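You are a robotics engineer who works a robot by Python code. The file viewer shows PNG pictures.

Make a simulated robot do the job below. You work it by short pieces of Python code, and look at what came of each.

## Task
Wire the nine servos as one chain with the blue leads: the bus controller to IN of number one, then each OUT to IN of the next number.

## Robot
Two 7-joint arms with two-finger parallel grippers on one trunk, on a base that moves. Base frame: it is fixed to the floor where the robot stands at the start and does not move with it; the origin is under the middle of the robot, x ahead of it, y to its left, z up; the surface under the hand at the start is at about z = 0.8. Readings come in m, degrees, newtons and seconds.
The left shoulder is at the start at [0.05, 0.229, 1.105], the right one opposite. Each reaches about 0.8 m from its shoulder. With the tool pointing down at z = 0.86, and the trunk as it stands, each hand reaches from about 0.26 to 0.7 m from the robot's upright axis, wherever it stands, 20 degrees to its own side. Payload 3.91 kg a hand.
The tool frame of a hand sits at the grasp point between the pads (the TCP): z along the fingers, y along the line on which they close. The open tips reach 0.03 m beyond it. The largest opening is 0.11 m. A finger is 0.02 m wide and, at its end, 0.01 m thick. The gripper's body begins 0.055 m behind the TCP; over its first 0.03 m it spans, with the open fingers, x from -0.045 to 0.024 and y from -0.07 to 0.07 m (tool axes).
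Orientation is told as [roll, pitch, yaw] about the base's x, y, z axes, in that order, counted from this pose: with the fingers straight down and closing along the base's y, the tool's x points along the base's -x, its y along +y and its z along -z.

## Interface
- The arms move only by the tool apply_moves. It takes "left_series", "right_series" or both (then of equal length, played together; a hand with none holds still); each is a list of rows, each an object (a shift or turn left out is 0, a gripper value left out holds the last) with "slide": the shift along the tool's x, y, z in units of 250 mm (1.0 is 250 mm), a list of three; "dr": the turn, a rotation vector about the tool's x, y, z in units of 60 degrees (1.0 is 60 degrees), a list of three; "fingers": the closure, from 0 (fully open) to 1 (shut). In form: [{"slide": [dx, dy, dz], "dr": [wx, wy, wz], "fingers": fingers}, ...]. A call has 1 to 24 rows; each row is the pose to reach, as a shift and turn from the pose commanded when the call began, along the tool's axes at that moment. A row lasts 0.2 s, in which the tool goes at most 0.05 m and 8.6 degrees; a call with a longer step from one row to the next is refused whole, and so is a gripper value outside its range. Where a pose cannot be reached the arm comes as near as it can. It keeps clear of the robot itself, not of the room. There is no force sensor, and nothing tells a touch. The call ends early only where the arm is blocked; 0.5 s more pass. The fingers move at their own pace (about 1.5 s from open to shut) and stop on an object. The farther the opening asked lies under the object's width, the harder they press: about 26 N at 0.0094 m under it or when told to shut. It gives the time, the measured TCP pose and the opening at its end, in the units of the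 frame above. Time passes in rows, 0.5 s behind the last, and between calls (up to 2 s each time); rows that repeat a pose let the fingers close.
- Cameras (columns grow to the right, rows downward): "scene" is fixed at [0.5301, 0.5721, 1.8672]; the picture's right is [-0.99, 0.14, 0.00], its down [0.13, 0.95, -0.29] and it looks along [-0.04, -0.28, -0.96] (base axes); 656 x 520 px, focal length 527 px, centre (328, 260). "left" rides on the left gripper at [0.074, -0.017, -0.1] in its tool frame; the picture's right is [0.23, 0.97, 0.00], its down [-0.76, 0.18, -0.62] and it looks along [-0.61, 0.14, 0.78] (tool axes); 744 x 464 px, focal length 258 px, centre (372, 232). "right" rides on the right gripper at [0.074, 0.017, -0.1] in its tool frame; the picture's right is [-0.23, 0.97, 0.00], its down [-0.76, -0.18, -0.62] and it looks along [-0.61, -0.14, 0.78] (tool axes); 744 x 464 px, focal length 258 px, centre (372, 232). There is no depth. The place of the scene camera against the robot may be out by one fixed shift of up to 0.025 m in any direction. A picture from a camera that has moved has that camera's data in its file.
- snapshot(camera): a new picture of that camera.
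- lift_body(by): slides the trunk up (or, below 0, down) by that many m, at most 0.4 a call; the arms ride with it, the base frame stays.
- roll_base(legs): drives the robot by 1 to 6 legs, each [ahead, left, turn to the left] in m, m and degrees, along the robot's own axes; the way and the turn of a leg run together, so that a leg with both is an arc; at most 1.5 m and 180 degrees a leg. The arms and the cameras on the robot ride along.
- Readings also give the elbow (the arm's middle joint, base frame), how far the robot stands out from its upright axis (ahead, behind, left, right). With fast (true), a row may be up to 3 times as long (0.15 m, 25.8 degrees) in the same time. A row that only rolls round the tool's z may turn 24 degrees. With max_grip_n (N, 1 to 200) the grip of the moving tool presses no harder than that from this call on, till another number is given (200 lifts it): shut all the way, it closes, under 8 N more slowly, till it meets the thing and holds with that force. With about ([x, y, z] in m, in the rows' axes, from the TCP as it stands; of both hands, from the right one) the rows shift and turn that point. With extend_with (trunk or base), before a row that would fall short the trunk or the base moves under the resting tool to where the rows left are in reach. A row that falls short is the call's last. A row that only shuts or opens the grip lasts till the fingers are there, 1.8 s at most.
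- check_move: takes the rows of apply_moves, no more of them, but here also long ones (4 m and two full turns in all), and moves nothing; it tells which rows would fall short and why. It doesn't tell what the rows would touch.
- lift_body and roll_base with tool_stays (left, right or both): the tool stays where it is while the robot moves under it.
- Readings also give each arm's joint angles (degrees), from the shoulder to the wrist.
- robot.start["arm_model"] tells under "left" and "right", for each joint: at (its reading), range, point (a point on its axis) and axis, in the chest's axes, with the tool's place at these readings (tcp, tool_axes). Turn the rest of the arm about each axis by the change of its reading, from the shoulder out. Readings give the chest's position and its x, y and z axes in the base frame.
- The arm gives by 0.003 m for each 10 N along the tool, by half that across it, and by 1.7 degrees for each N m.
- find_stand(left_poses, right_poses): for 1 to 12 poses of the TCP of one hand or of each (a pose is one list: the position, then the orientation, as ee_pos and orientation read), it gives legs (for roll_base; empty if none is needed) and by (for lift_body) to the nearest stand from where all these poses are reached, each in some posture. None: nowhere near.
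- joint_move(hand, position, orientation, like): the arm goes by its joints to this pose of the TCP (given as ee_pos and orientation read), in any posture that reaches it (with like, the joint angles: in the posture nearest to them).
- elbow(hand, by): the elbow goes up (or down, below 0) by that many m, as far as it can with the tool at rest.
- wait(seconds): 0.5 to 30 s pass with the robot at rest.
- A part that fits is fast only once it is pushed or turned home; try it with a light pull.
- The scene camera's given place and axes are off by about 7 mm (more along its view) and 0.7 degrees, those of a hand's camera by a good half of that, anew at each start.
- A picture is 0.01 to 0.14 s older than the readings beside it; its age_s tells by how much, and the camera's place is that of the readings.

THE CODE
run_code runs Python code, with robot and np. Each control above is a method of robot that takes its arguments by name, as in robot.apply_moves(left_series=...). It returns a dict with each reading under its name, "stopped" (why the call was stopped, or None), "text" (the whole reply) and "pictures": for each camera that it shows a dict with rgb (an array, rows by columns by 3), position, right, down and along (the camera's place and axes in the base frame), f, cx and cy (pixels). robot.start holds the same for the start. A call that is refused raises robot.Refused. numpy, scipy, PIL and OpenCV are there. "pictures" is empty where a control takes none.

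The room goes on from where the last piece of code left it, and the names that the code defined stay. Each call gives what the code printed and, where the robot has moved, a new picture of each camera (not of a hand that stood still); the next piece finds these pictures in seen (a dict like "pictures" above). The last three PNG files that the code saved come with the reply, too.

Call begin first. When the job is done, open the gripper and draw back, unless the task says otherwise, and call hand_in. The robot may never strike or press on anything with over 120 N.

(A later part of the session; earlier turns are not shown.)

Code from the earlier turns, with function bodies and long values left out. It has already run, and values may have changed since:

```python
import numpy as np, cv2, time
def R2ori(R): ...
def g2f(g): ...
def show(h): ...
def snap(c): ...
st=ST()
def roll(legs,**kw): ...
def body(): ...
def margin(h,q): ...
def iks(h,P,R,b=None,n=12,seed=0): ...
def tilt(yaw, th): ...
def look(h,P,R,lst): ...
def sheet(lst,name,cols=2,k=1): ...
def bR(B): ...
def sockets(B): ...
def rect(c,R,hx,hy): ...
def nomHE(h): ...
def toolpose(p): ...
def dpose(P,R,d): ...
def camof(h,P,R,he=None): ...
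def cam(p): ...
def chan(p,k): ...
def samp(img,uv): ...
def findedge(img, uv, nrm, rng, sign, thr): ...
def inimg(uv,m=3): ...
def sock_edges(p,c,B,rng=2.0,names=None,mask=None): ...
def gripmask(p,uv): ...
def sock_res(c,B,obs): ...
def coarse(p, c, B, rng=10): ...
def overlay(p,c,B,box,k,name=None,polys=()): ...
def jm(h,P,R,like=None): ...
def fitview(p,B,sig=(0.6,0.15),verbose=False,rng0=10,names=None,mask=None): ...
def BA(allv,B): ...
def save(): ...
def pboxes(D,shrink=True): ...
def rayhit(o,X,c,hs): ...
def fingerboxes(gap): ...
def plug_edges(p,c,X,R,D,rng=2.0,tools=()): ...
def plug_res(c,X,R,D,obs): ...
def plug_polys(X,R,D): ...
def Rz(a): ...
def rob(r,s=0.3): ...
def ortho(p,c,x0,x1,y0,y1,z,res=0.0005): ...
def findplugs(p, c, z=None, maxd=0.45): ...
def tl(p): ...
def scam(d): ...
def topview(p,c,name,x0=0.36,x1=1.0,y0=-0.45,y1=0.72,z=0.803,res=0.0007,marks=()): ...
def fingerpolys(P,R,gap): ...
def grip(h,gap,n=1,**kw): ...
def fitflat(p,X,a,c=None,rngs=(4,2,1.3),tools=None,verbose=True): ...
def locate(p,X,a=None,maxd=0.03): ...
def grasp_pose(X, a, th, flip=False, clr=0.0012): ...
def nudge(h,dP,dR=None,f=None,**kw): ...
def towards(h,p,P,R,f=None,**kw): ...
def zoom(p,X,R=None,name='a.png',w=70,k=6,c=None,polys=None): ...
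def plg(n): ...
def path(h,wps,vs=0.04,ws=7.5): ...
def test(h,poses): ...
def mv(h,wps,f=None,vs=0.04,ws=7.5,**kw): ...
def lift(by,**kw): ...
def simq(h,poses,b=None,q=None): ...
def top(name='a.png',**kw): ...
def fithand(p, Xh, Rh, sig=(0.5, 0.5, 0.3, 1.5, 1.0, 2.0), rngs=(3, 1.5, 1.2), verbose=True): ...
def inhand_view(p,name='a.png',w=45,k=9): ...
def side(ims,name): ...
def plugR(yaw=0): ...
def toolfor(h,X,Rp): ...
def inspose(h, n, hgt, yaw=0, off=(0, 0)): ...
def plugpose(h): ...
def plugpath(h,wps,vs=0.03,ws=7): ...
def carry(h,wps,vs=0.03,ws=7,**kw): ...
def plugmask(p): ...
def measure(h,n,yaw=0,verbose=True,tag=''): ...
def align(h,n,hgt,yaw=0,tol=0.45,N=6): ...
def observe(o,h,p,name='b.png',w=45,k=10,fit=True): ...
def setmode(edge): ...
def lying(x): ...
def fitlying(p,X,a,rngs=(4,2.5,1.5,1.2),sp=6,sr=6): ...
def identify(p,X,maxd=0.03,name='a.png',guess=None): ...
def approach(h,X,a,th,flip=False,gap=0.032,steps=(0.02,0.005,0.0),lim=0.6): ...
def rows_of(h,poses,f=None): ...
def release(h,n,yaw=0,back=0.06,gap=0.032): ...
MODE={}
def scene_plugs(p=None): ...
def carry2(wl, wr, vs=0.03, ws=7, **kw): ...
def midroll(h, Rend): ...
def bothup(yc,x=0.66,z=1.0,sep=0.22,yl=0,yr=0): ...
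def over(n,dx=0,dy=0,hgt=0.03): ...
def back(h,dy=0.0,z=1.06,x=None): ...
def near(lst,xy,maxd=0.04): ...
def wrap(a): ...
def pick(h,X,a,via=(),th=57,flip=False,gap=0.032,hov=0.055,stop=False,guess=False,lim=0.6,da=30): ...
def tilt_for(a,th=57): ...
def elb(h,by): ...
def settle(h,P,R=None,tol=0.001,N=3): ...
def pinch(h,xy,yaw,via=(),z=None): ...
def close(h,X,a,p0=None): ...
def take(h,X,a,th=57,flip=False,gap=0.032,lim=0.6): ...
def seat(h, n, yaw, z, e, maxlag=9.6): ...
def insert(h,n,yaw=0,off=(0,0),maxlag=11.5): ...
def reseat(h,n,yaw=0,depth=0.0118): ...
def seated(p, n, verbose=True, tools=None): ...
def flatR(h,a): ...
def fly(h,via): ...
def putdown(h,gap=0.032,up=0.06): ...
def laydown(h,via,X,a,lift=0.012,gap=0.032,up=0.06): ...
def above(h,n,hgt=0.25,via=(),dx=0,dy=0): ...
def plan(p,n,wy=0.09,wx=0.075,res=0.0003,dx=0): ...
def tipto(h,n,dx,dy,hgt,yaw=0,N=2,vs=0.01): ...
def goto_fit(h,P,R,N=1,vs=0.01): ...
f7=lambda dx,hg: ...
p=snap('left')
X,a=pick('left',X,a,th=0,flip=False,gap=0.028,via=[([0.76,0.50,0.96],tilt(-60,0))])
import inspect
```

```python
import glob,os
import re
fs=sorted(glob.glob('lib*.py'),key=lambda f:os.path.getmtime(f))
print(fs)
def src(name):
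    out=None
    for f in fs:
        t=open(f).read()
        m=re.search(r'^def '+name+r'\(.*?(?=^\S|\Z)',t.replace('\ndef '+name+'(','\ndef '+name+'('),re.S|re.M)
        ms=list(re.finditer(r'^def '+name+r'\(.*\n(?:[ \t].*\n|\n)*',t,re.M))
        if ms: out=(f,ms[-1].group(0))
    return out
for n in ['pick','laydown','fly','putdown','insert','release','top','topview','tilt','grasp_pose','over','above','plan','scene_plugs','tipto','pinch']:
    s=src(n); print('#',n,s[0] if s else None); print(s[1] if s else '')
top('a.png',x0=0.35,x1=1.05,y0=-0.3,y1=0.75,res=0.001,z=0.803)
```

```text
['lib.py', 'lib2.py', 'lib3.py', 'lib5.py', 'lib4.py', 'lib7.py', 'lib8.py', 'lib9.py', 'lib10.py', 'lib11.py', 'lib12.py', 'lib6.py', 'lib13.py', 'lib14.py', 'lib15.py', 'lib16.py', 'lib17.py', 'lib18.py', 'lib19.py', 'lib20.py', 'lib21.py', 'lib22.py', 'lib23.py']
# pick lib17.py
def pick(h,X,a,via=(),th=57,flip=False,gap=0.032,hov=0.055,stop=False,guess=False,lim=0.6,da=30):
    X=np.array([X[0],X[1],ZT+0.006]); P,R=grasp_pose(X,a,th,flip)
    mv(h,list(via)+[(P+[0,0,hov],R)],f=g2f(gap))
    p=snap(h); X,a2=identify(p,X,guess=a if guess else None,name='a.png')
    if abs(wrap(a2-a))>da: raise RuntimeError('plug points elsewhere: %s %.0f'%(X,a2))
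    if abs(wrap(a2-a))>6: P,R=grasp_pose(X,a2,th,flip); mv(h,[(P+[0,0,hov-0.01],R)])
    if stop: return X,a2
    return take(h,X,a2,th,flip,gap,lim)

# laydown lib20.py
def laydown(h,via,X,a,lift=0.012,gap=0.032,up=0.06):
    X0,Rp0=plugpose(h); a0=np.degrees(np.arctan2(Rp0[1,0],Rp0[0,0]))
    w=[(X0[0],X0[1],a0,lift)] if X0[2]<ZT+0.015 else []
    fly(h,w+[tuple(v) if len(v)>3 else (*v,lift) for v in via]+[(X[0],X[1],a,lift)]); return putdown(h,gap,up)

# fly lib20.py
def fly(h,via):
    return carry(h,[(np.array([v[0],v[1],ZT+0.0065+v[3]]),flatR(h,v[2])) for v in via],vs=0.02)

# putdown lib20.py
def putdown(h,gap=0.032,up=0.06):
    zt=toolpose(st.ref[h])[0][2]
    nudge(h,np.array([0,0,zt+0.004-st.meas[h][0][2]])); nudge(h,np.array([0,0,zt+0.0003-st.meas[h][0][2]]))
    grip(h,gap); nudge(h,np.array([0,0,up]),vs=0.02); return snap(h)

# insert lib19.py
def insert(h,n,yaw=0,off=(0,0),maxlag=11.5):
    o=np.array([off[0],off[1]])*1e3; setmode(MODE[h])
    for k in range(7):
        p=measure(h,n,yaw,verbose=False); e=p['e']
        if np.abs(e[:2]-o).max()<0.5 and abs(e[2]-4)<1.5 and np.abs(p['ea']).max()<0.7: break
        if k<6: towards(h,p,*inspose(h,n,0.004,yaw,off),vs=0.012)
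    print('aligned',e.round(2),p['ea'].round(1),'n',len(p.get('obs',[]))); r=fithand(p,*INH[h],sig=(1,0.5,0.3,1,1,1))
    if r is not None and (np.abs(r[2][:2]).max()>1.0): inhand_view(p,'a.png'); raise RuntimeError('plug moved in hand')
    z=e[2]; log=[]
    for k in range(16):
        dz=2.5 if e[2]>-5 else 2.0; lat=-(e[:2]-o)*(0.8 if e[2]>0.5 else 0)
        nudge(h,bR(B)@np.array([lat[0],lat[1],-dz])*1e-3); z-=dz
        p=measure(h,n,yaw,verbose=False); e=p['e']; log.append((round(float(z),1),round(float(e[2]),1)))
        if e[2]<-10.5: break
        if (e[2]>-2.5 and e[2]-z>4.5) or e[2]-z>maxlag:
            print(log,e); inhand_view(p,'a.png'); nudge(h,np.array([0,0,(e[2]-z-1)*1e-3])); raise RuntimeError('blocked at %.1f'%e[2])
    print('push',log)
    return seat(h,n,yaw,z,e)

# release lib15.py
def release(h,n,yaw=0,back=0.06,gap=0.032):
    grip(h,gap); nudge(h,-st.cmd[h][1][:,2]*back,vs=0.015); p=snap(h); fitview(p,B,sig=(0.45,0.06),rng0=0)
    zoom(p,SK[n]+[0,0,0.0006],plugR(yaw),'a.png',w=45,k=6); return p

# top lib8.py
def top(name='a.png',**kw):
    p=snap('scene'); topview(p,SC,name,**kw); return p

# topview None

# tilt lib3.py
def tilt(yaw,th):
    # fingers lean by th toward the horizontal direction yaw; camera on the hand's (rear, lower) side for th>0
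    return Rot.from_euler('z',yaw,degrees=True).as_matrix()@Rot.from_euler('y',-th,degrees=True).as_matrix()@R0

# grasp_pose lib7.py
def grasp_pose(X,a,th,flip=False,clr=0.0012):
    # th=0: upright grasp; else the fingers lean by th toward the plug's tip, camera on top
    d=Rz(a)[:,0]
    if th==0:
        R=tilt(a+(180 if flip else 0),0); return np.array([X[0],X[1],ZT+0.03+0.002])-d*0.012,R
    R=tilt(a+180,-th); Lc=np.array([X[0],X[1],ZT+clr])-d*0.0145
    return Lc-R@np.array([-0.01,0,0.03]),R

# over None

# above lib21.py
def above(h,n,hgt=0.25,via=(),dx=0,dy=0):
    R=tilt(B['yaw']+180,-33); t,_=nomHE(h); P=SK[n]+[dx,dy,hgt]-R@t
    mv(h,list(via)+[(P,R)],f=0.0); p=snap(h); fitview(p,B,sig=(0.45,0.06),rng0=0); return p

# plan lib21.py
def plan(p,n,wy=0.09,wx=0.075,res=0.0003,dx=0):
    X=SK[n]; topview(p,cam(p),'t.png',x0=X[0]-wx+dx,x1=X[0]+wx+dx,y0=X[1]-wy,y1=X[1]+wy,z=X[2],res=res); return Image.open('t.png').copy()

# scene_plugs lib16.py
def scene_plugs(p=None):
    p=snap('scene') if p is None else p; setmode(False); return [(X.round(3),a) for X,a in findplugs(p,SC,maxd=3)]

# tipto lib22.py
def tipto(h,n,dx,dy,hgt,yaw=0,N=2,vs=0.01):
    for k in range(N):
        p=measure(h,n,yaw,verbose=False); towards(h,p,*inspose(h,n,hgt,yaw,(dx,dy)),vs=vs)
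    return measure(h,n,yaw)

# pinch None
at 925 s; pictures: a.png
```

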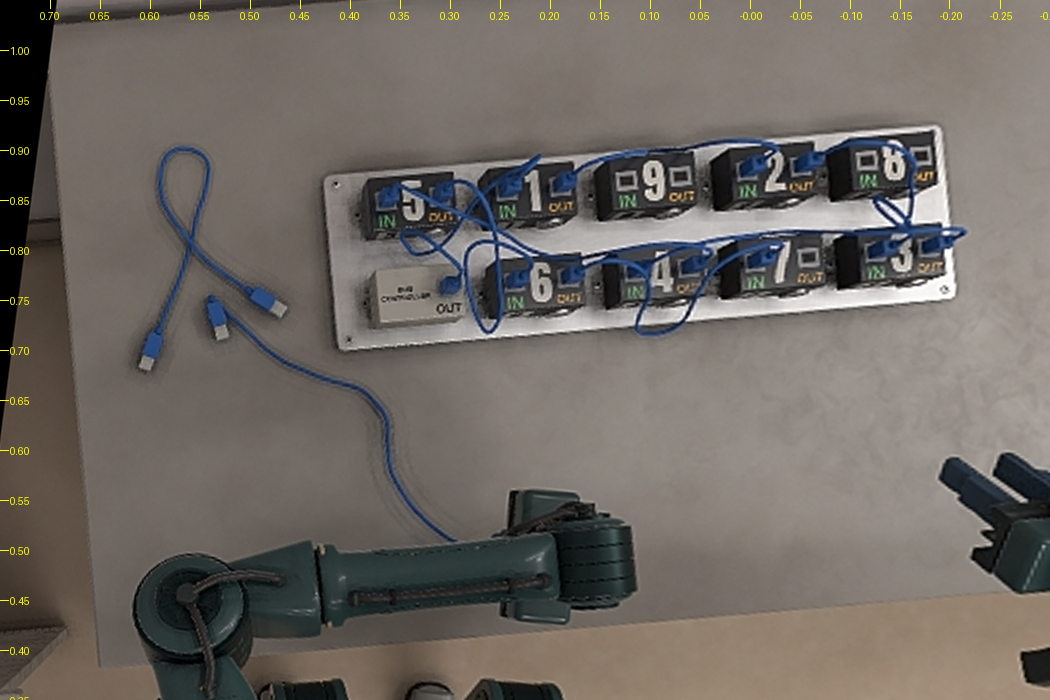

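```python
show('left')
try:
    fly('left',[(0.50,0.19,-70,0.03),(0.53,0.14,-35,0.025)])
except Exception as e: print(e)
top('a.png',x0=0.35,x1=1.05,y0=-0.3,y1=0.75,res=0.001,z=0.803)
```

```text
left P [0.4988 0.2626 0.8738] ori [ -0.1   0.  -94.8] err mm [-2.6  0.1  0.1] deg [-0.1   0.01  0.2 ] gap 0.0141 q [58.4, 16.0, -83.1, 103.3, 60.1, -94.3, -10.5]
left P [0.519  0.1449 0.8577] ori [ -0.   -0.1 -34.8] err mm [-0.9 -2.6 -1. ] deg [-0.03 -0.22  0.2 ] gap 0.0142 q [52.5, -7.1, -76.5, 77.0, 49.3, -96.6, 42.3]
at 928 s; pictures: scene, left, a.png
```

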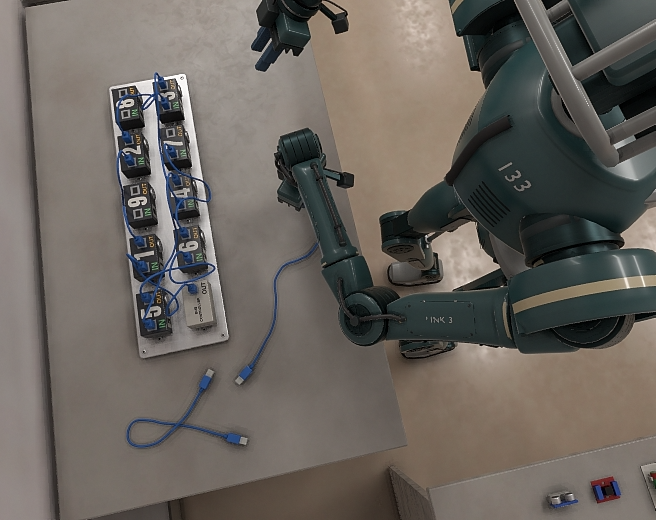

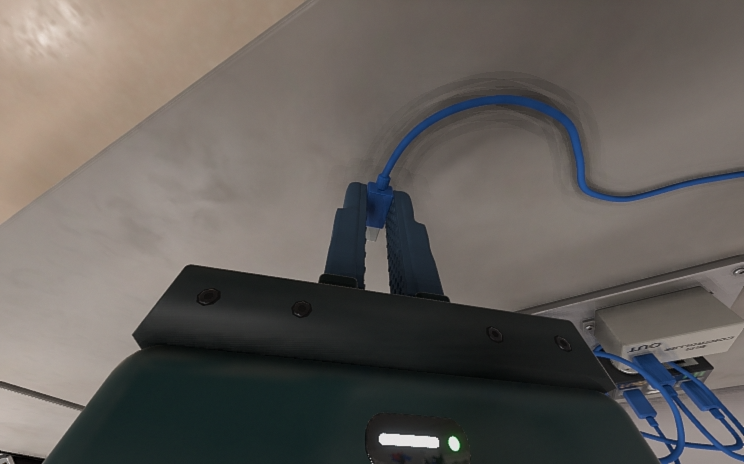

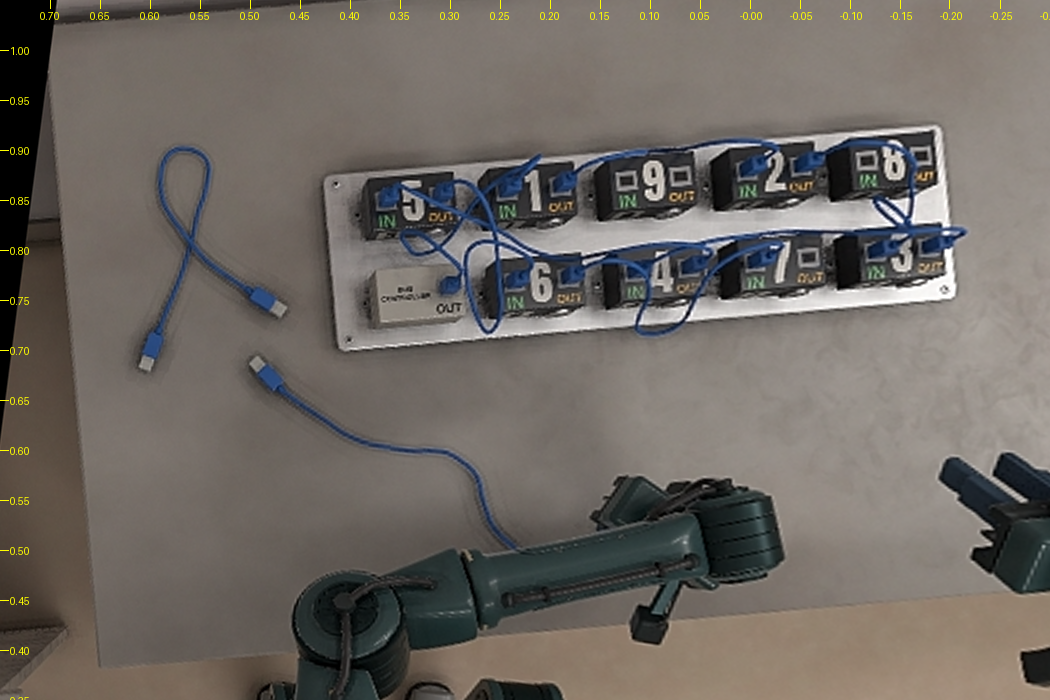

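```python
try:
    p=laydown('left',[(0.58,0.14,-15,0.02)],[0.63,0.15],0)
except Exception as e: print(e)
top('a.png',x0=0.35,x1=1.05,y0=-0.3,y1=0.75,res=0.001,z=0.803); print(scene_plugs())
```

```text
left P [0.618  0.1498 0.8456] ori [-0.1  0.   0.1] err mm [ 0.6 -0.5 -0.1] deg [ 0.  -0.1  0.1] gap 0.0142 q [56.4, -15.2, -66.8, 48.4, 45.2, -89.5, 57.0]
[(array([0.745, 0.478, 0.807]), 240), (array([0.694, 0.601, 0.807]), 160), (array([0.678, 0.487, 0.807]), 16)]
at 933 s; pictures: scene, left, a.png
```

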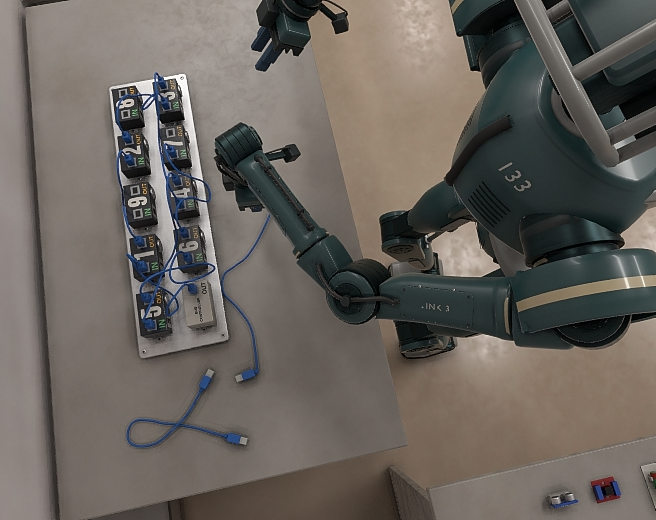

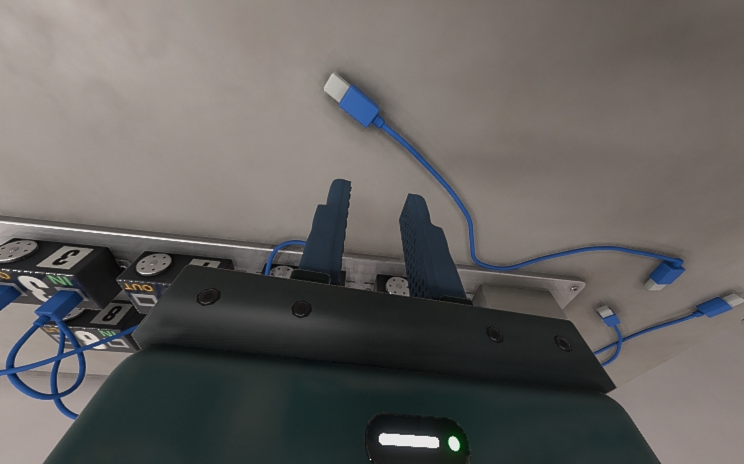

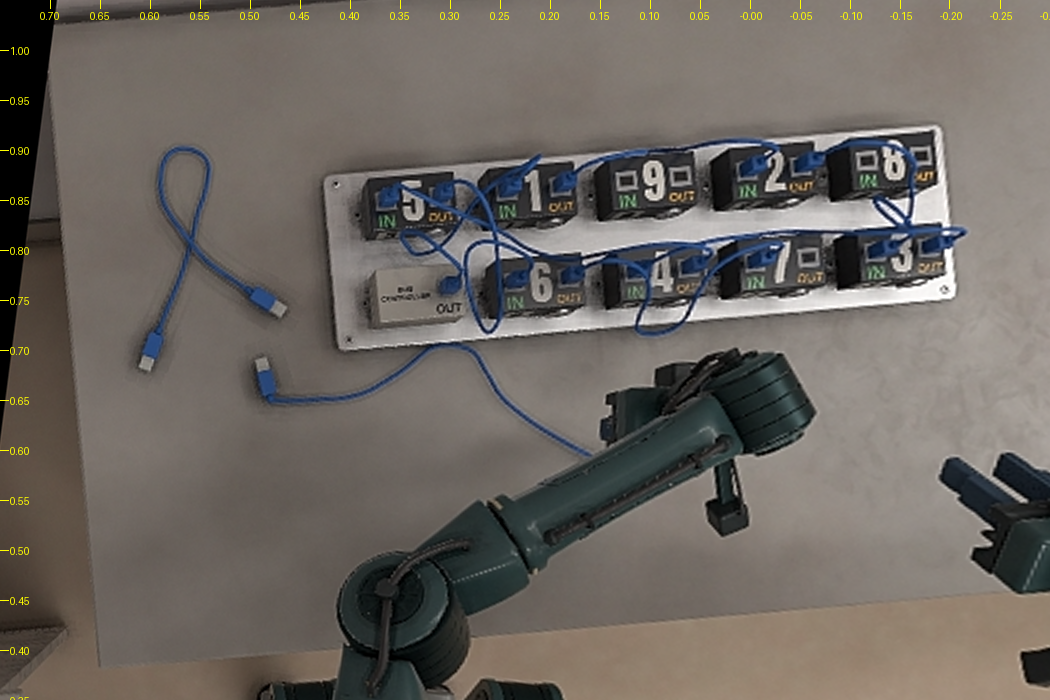

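```python
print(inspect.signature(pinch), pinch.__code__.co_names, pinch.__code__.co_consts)
import dis
mv('left',[([0.60,0.20,0.94],None),([0.64,0.25,0.94],tilt(-45,0))],f=g2f(0.024))
p=snap('left'); topview(p,cam(p),'a.png',x0=0.5,x1=0.8,y0=0.05,y1=0.5,z=0.803,res=0.0005)
```

```text
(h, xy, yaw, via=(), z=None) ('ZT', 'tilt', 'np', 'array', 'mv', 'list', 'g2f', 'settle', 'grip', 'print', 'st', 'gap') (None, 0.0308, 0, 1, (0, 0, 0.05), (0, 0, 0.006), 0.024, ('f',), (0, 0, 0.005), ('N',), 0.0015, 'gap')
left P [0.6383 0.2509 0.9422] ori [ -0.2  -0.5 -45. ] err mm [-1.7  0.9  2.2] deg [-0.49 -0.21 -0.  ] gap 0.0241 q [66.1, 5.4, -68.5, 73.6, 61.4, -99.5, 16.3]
at 935 s; pictures: scene, left, a.png
```

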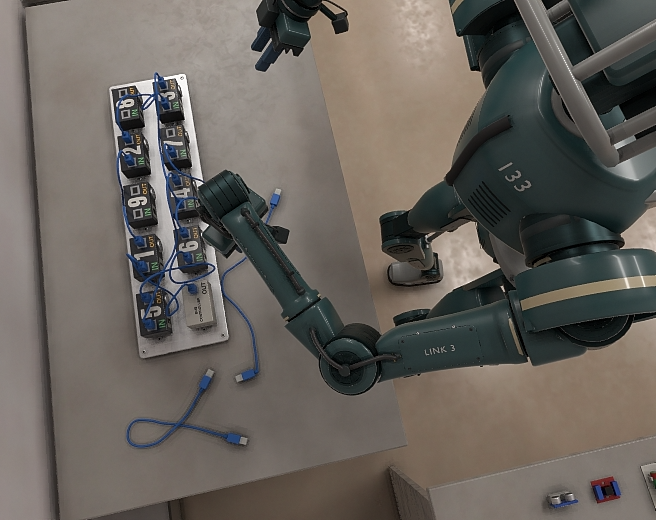

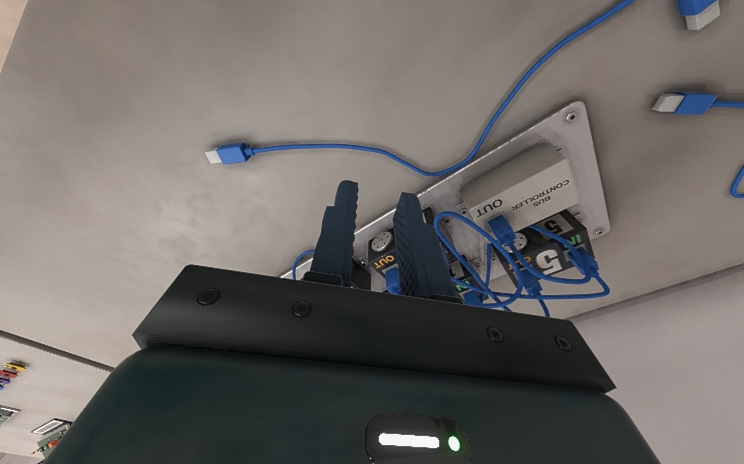

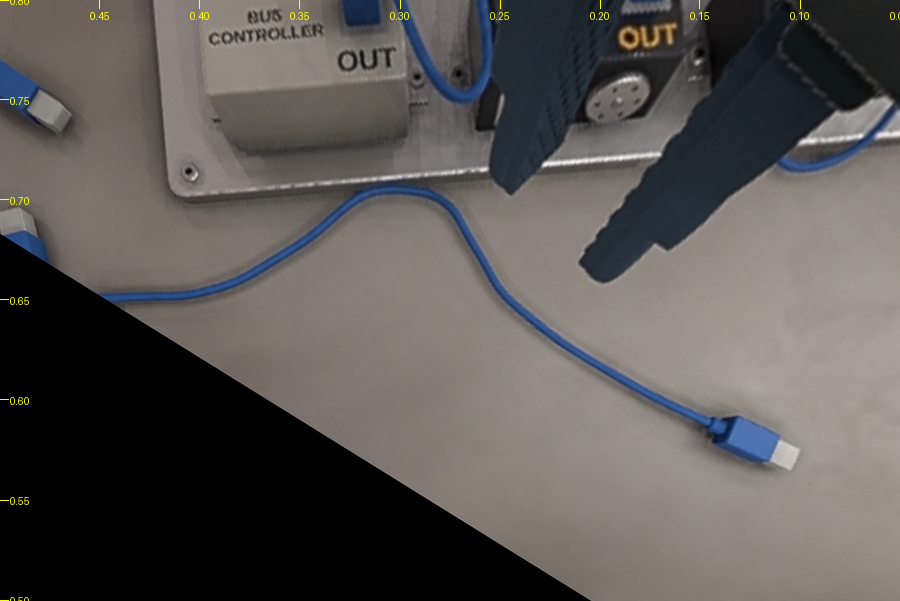

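```python
pinch('left',[0.675,0.2645],28)
P=st.cmd['left'][0].copy()
mv('left',[(P+[0,0,0.01],None),([0.58,0.285,P[2]+0.01],tilt(60,0)),([0.46,0.29,P[2]+0.01],tilt(80,0))],vs=0.02)
top('a.png',x0=0.35,x1=1.05,y0=-0.3,y1=0.75,res=0.001,z=0.803); print(scene_plugs())
```

```text
left P [0.6722 0.2637 0.8378] ori [ 0.   0.2 27.9] err mm [-2.8 -0.8  0.4] deg [-0.09  0.18 -0.1 ] gap 0.0241 q [56.9, -0.1, -63.8, 54.1, 48.9, -88.8, 74.9]
gap 0.0033
left P [0.4604 0.2865 0.8426] ori [ 0.   0.2 79.8] err mm [ 0.4 -3.5  0.7] deg [-0.2   0.04 -0.2 ] gap 0.0033 q [28.7, 14.5, -60.8, 110.8, 34.2, -109.7, 149.2]
[(array([0.745, 0.478, 0.807]), 240), (array([0.694, 0.601, 0.807]), 160), (array([0.634, 0.481, 0.807]), 20), (array([0.545, 0.14 , 0.807]), 316)]
at 943 s; pictures: scene, left, a.png
```

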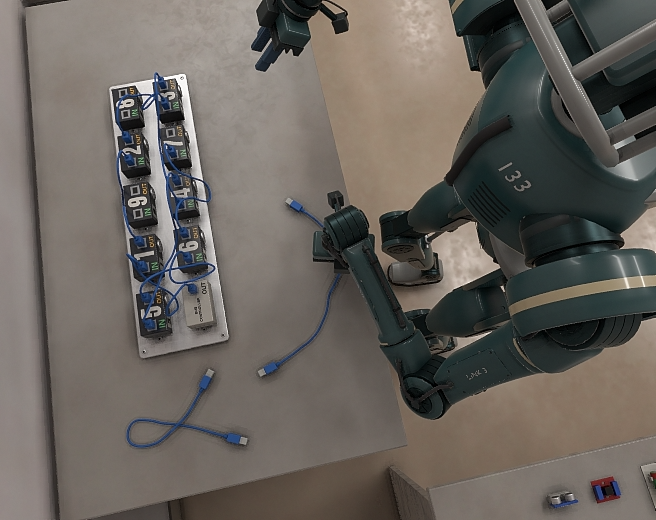

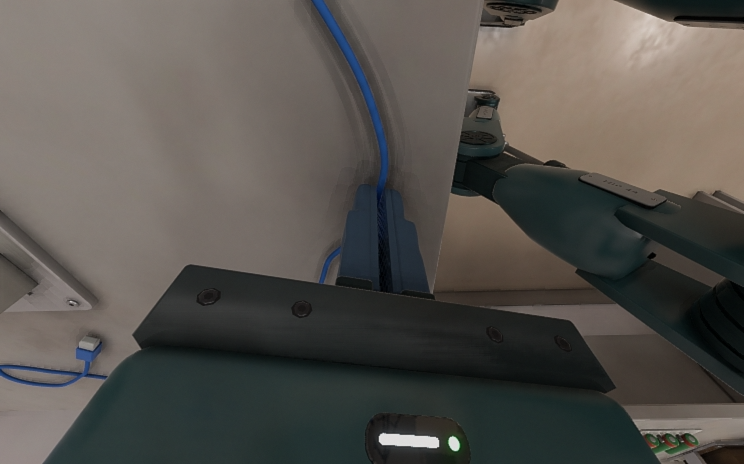

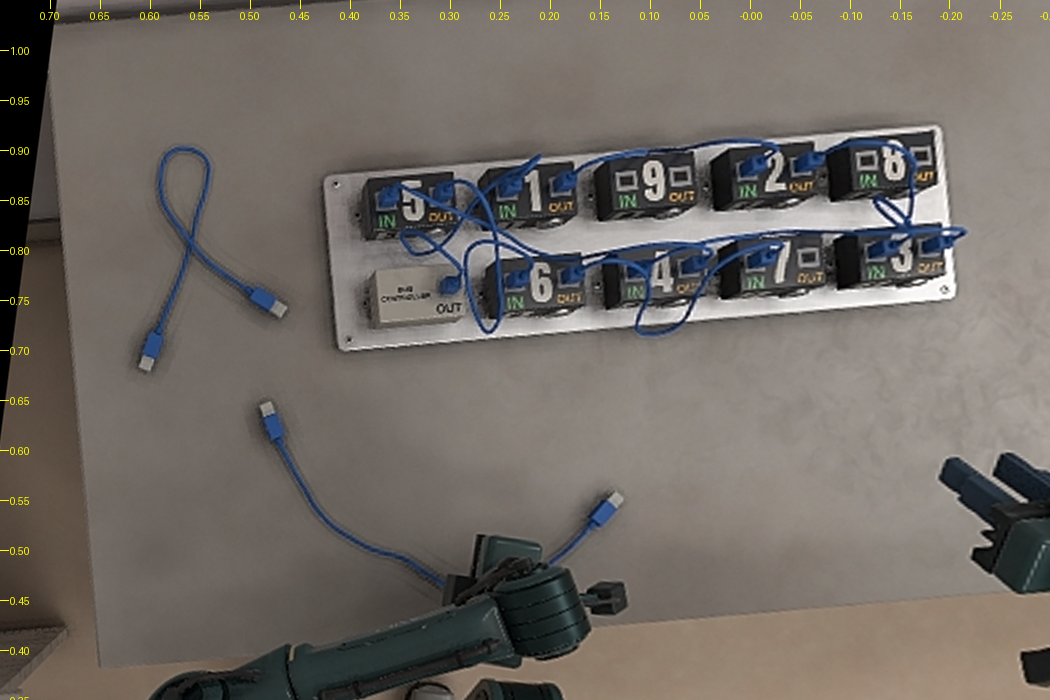

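```python
nudge('left',np.array([0,0,-0.009])); grip('left',0.028); nudge('left',np.array([0,0,0.07]),vs=0.02)
mv('left',[([0.52,0.22,0.93],tilt(20,0))])
top('a.png',x0=0.35,x1=1.05,y0=-0.3,y1=0.75,res=0.001,z=0.803); print(scene_plugs())
p=snap('left'); print(findplugs(p,cam(p)))
```

```text
left P [0.519  0.2198 0.9314] ori [ 0.3  0.1 20.3] err mm [-1.  -0.2  1.4] deg [0.25 0.2  0.3 ] gap 0.0283 q [65.1, 7.4, -79.2, 96.6, 66.1, -99.6, 105.1]
[(array([0.746, 0.478, 0.807]), 240), (array([0.694, 0.601, 0.807]), 160), (array([0.633, 0.483, 0.807]), 16)]
[(array([0.6208, 0.4927, 0.8068]), 88), (array([0.5157, 0.1263, 0.8068]), 276)]
at 947 s; pictures: scene, left, a.png
```

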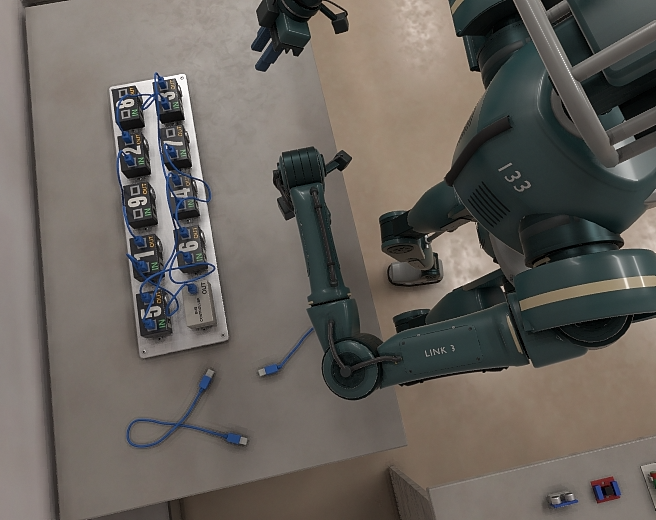

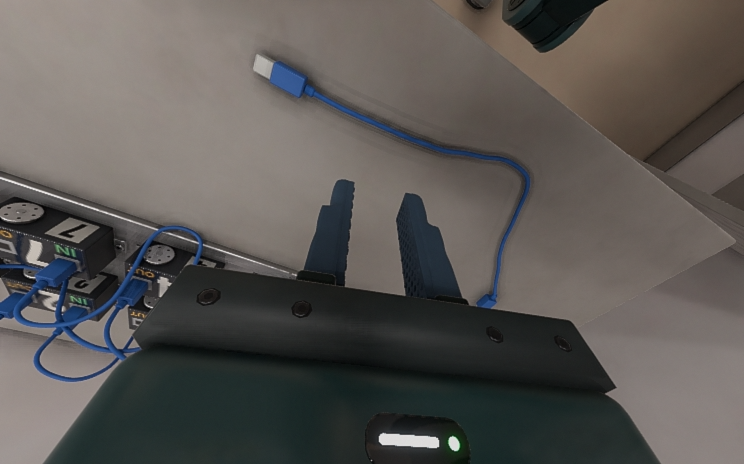

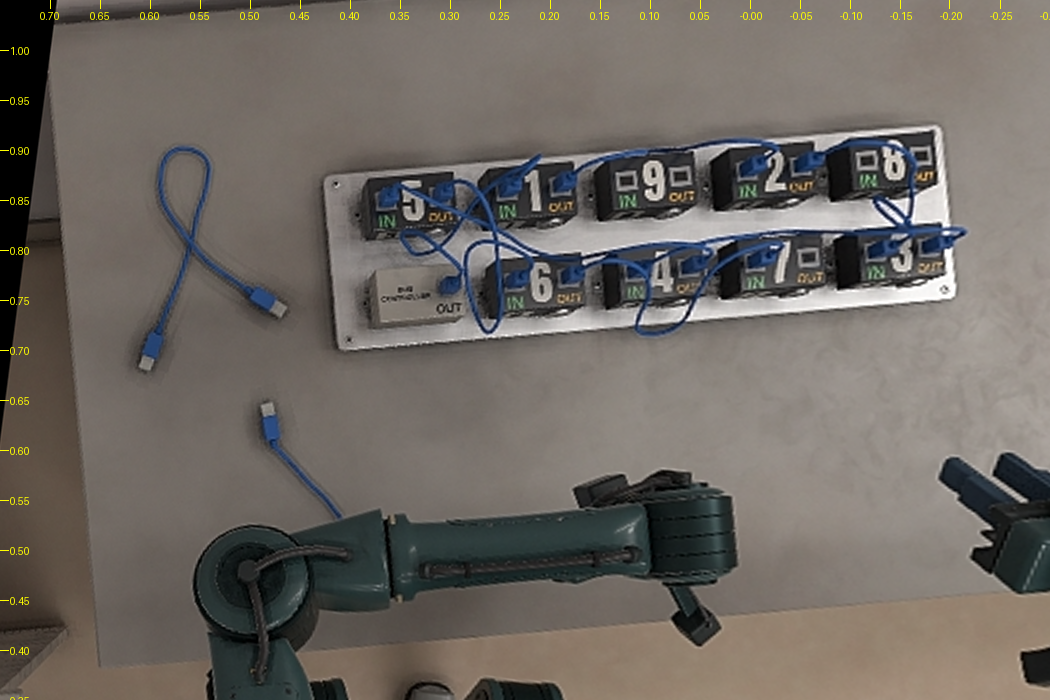

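```python
X,a=pick('left',[0.5157,0.1263],-84,th=0,gap=0.028,via=[([0.52,0.18,0.93],tilt(-40,0))])
p=laydown('left',[(0.59,0.16,-50),(0.65,0.24,-20)],[0.665,0.32],8)
print(findplugs(p,cam(p)))
```

```text
left P [0.5133 0.1381 0.8879] ori [ -0.1   0.  -83.9] err mm [-1.1 -0.1  0.3] deg [-0.01  0.1   0.1 ] gap 0.0283 q [70.5, -6.9, -92.7, 78.8, 71.2, -86.2, 3.1]
flat [514.1 126.2 274.9  -0.4   1.2] rms 0.17 n 47
edge [514.1 127.7 276.5   1.8  -7.9] rms 0.24 n 36
grasp err [0.1 0.  0.3] plug (array([514.8, 126.5, 275. ,   3.9,   2.8]), 0.2, 52)
gap 0.014 fit (array([514. , 125.7, 273.3,   0.1,   0. ]), 0.11, 14) in tool [-12.6  -0.7  26. ] angle -90.0
left P [0.6529 0.3204 0.8438] ori [0.  0.6 8.3] err mm [ 0.4  1.5 -1.3] deg [-0.16  0.34  0.3 ] gap 0.014 q [64.8, 14.9, -82.2, 70.0, 67.3, -82.8, 63.4]
[(array([0.7497, 0.4841, 0.8068]), 240), (array([0.6946, 0.6031, 0.8068]), 156), (array([0.6653, 0.3197, 0.8068]), 8), (array([0.6336, 0.4859, 0.8068]), 20)]
at 961 s; pictures: scene, left, a.png
```

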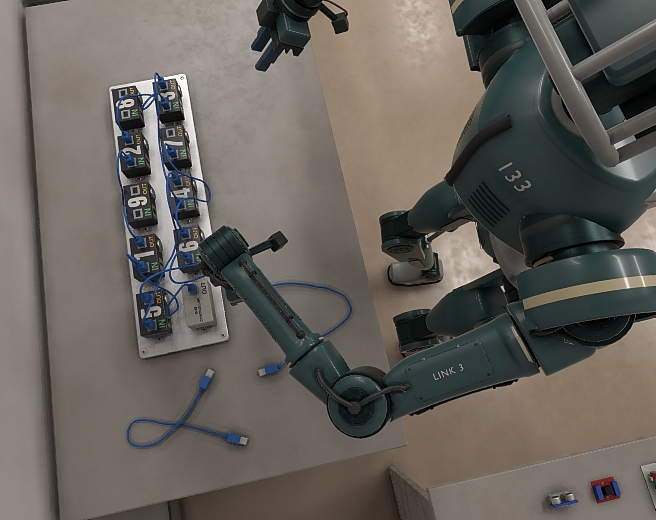

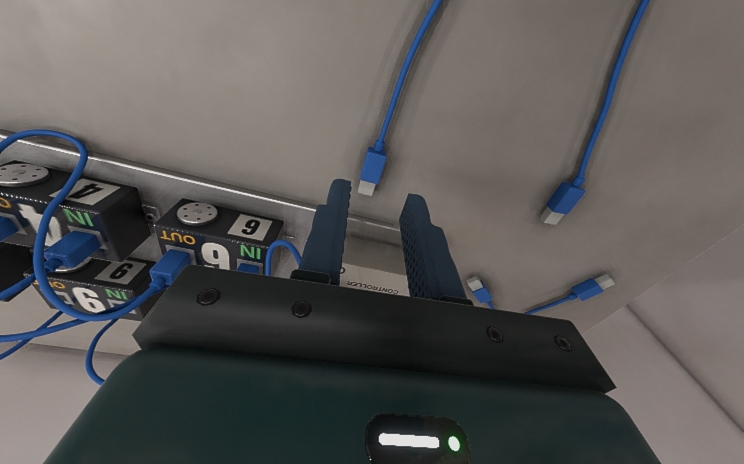

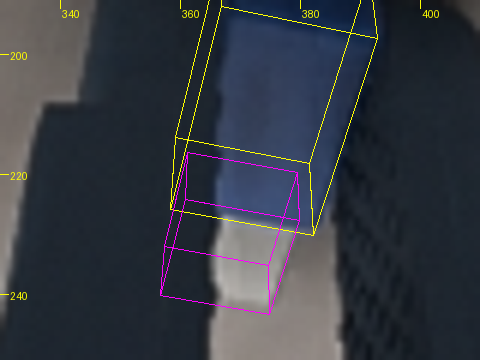

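```python
mv('left',[([0.62,0.40,1.0],tilt(-30,0)),([0.58,0.55,1.02],tilt(-90,0))])
print(st.cmd['right'][0],R2ori(st.cmd['right'][1]),st.q['right'])
p=above('right','8i',via=[([0.60,-0.06,1.08],tilt(90,0)),([0.66,-0.08,1.08],tilt(175,-25))],dx=-0.03)
im=plan(p,'8i',wy=0.13,wx=0.11,res=0.0003,dx=-0.03); im.save('a.png')
```

```text
left P [0.5811 0.5503 1.0198] ori [  0.1  -0.1 -90.2] err mm [ 1.1  0.3 -0.2] deg [-0.1 -0.1 -0.2] gap 0.032 q [76.8, 60.4, -73.5, 107.9, 85.4, -96.5, -43.8]
[ 0.5562 -0.0498  1.06  ] [  0.3 -32.7   4.7] [63.1, 83.9, -59.9, 133.1, 67.2, -70.7, 46.7]
right P [ 0.8347 -0.0739  0.9724] ori [   0.3   32.8 -174.8] err mm [-1.6 -1.4  1. ] deg [-0.27  0.18  0.22] gap 0.1091 q [70.6, 37.3, -66.2, 55.0, 64.8, -58.2, -169.1]
at 971 s; pictures: scene, right, left, t.png, a.png
```

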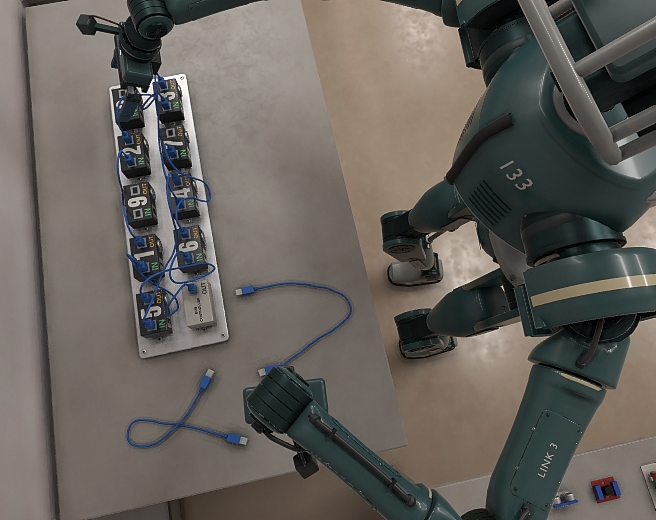

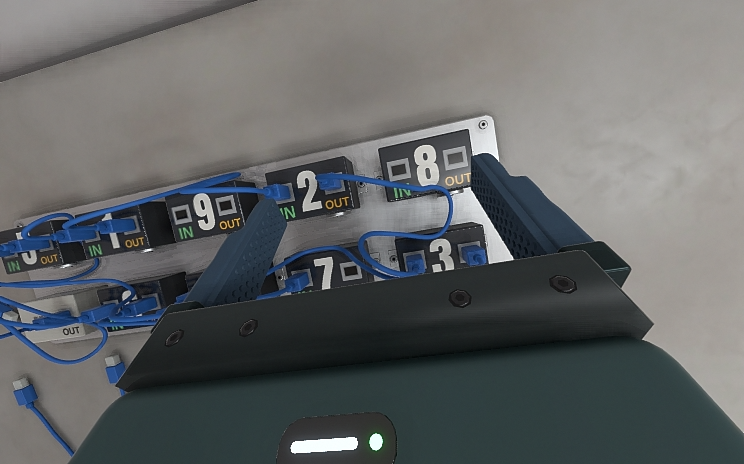

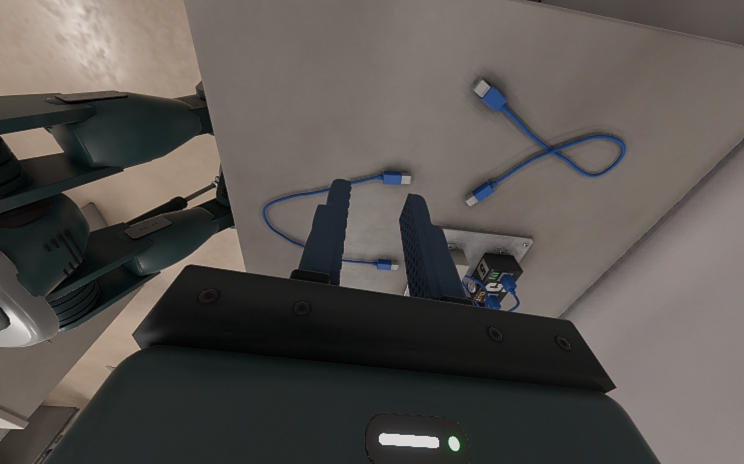

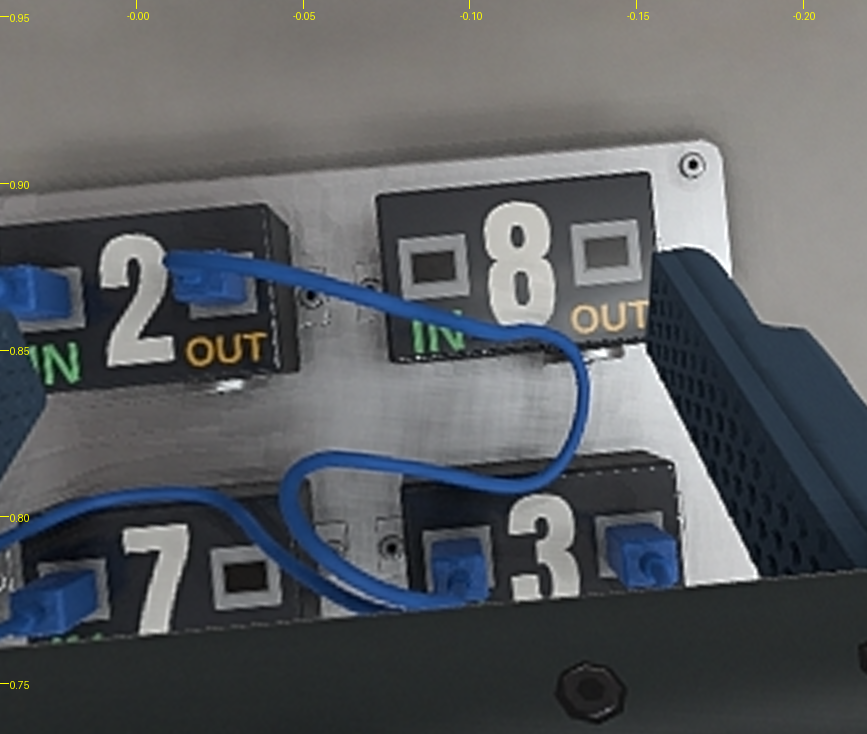

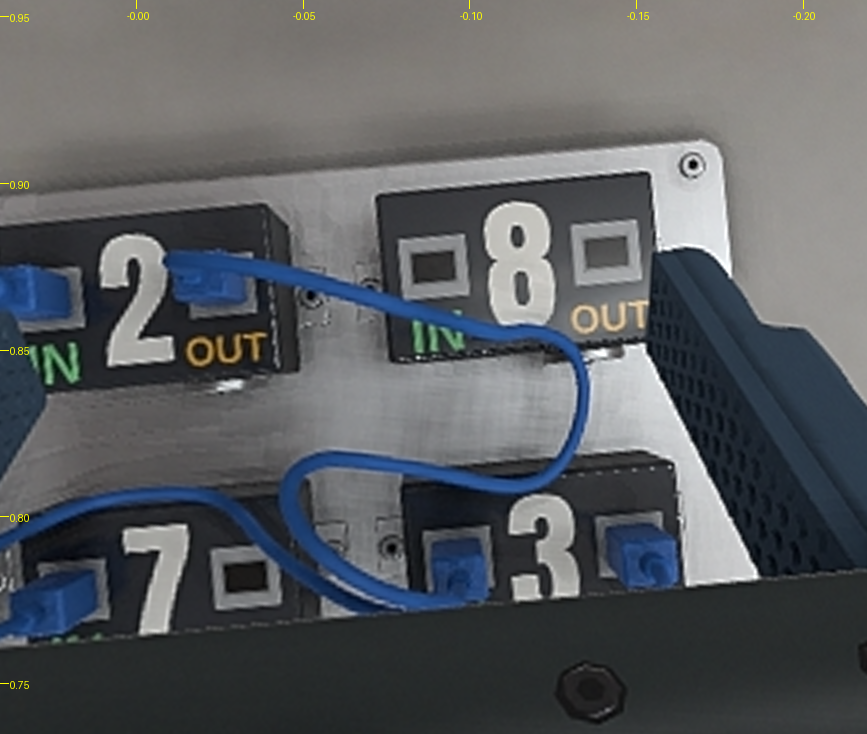

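```python
mv('right',[([0.72,-0.08,1.06],tilt(175,-25)),([0.60,-0.04,1.04],tilt(90,0))],f=g2f(0.032))
roll([[0,0.115,0]]); print(st.base); show('left'); show('right')
r=robot.wait(seconds=0.5); print(r['left_elbow'],r['right_elbow'])
print(scene_plugs())
```

```text
right P [ 0.5996 -0.0418  1.037 ] ori [-0.1  0.  90. ] err mm [-0.4 -1.8 -3. ] deg [-0.  -0.1  0. ] gap 0.0323 q [67.8, 57.1, -58.8, 102.1, 80.6, -104.2, -49.5]
[ 0.1457  0.3774 -0.2   ]
left P [0.5794 0.6635 1.019 ] ori [  0.1  -0.1 -89.7] err mm [0. 0. 0.] deg [0. 0. 0.] gap 0.032 q [76.1, 60.3, -73.8, 107.8, 84.7, -95.7, -43.5]
right P [0.5996 0.0706 1.0367] ori [-0.1 -0.1 90.3] err mm [0. 0. 0.] deg [0. 0. 0.] gap 0.0323 q [67.8, 57.0, -58.8, 102.0, 80.6, -104.2, -49.7]
[0.3589, 0.8638, 1.1804] [0.3629, -0.1007, 1.1557]
[(array([0.745, 0.478, 0.807]), 240), (array([0.694, 0.601, 0.807]), 160), (array([0.664, 0.318, 0.807]), 4), (array([0.633, 0.482, 0.807]), 12)]
at 977 s; pictures: scene, right, left
```

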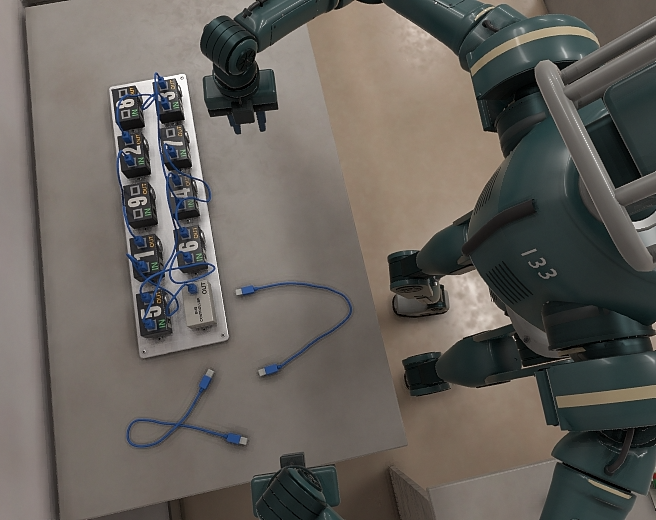

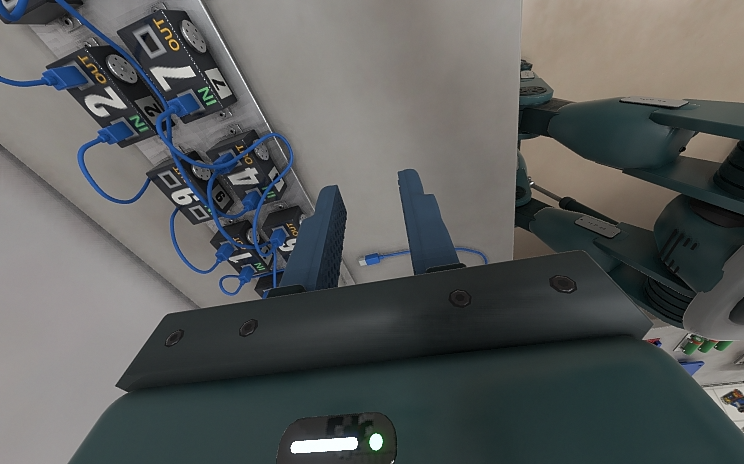

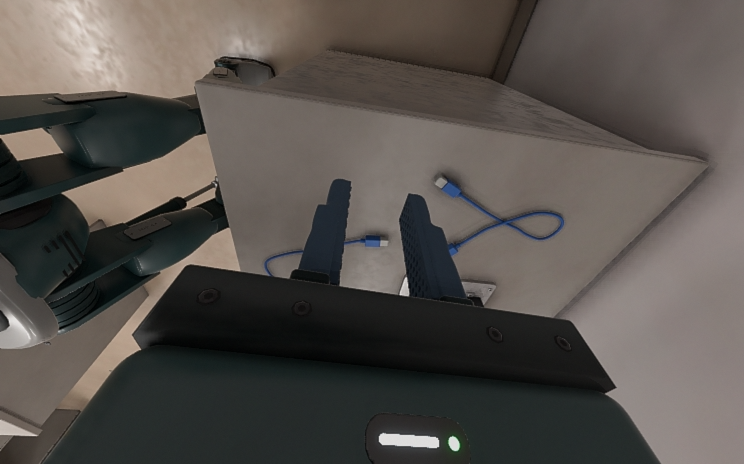

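```python
X,a=pick('right',[0.665,0.32],8,via=[([0.60,0.24,0.97],tilt(175,-45))])
print(MODE)
carry('right',[(X+[0,0,0.02],None),([0.655,0.27,0.85],Rz(15))])
print(scene_plugs())
```

```text
right P [0.6313 0.3161 0.882 ] ori [   0.2   56.8 -171.7] err mm [0.2 0.9 0.5] deg [-0.14  0.18  0.13] gap 0.0323 q [59.3, 30.3, -100.0, 107.8, -3.4, -70.7, -85.2]
flat [665.9 318.7   5.2  -0.1  -0. ] rms 0.15 n 48
edge [664.6 318.7   6.7   1.5  -8.9] rms 0.34 n 38
grasp err [-0.7 -0.3  0.6] plug (array([664.8, 318.7,   5.8,   1.7,   1.5]), 0.2, 55)
gap 0.0139 fit (array([666.5, 317.6,   5.9,   1. ,   0.1]), 0.15, 29) in tool [ 2.2  0.6 40.5] angle 31.8
{'right': False, 'left': False}
right P [0.6206 0.2624 0.8691] ori [   0.5   57.9 -164.8] err mm [ 0.1  1.  -0.4] deg [-0.32  0.18 -0.22] gap 0.0139 q [58.4, 42.4, -103.0, 111.8, -11.1, -58.1, -84.4]
[(array([0.746, 0.478, 0.807]), 240), (array([0.695, 0.601, 0.807]), 160), (array([0.634, 0.482, 0.807]), 12)]
at 986 s; pictures: scene, right, a.png
```

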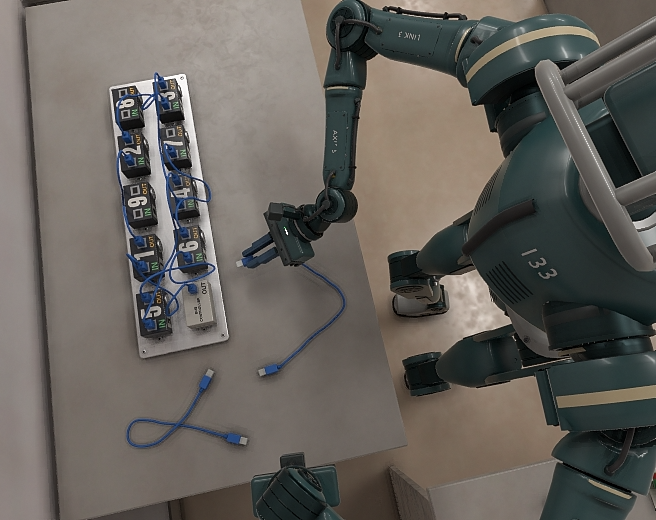

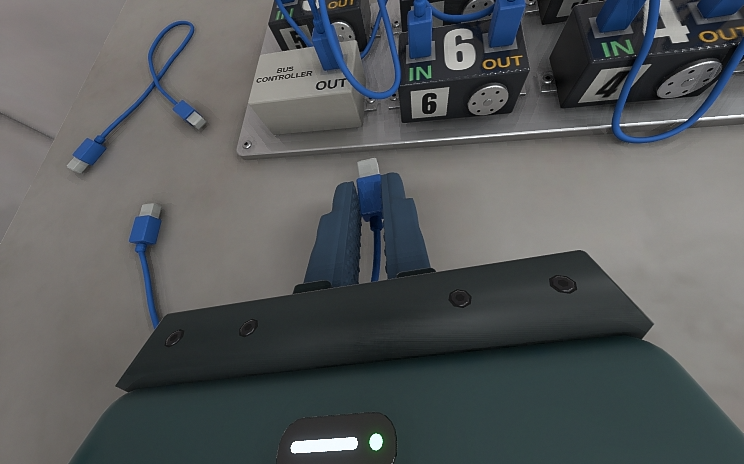

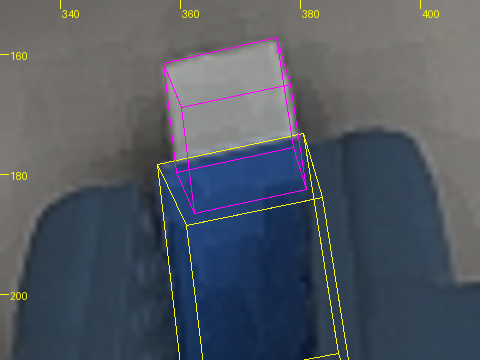

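```python
X,a=pick('left',[0.634,0.485],15,via=[([0.58,0.62,1.0],tilt(-90,0)),([0.58,0.56,0.97],tilt(195,-45))])
print(MODE)
carry('left',[(X+[0,0,0.05],None)])
bothup(0.38,x=0.65,z=1.02,sep=0.22); show('left'); show('right')
```

```text
left P [0.5967 0.4771 0.8822] ori [  -0.3   56.9 -165.1] err mm [-4.3  1.   0.7] deg [0.13 0.14 0.15] gap 0.032 q [65.7, 24.3, -110.1, 110.0, 5.0, -96.1, -63.6]
flat [631.8 481.4  10.1  -1.3  -1. ] rms 0.19 n 48
edge [630.5 480.9   7.7   3.    7.8] rms 0.27 n 36
grasp err [ 0.3  0.7 -0.5] plug (array([633. , 481.4,  10.2,   0.4,  -4.4]), 0.41, 53)
gap 0.0137 fit (array([633.3, 482.1,   9.9,  -0. ,   0.1]), 0.17, 28) in tool [ 2.4 -0.1 39.2] angle 32.9
{'right': False, 'left': False}
left P [0.5992 0.4746 0.8775] ori [  -0.4   57.  -170.2] err mm [-0.1 -0.7  1. ] deg [0.19 0.21 0.16] gap 0.0137 q [66.7, 25.7, -112.2, 110.9, 3.0, -91.4, -64.9]
left P [0.6306 0.489  1.0547] ori [ -0.1 -32.6   5. ] err mm [-0.2  0.5  0.5] deg [-0.11  0.33  0.12] gap 0.0138 q [60.8, 28.3, -56.8, 115.5, 39.0, -106.7, 67.8]
right P [0.6328 0.2694 1.0554] ori [ -0.  -31.7   4.7] err mm [ 2.2  1.6 -0.2] deg [-0.01  0.14 -0.12] gap 0.0139 q [53.9, 25.9, -47.5, 115.8, 37.3, -106.9, 52.8]
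left P [0.6306 0.489  1.0547] ori [ -0.1 -32.6   5. ] err mm [-0.2  0.5  0.5] deg [-0.11  0.33  0.12] gap 0.0138 q [60.8, 28.3, -56.8, 115.5, 39.0, -106.7, 67.8]
right P [0.6328 0.2694 1.0554] ori [ -0.  -31.7   4.7] err mm [ 2.2  1.6 -0.2] deg [-0.01  0.14 -0.12] gap 0.0139 q [53.9, 25.9, -47.5, 115.8, 37.3, -106.9, 52.8]
at 1001 s; pictures: scene, right, left, a.png
```

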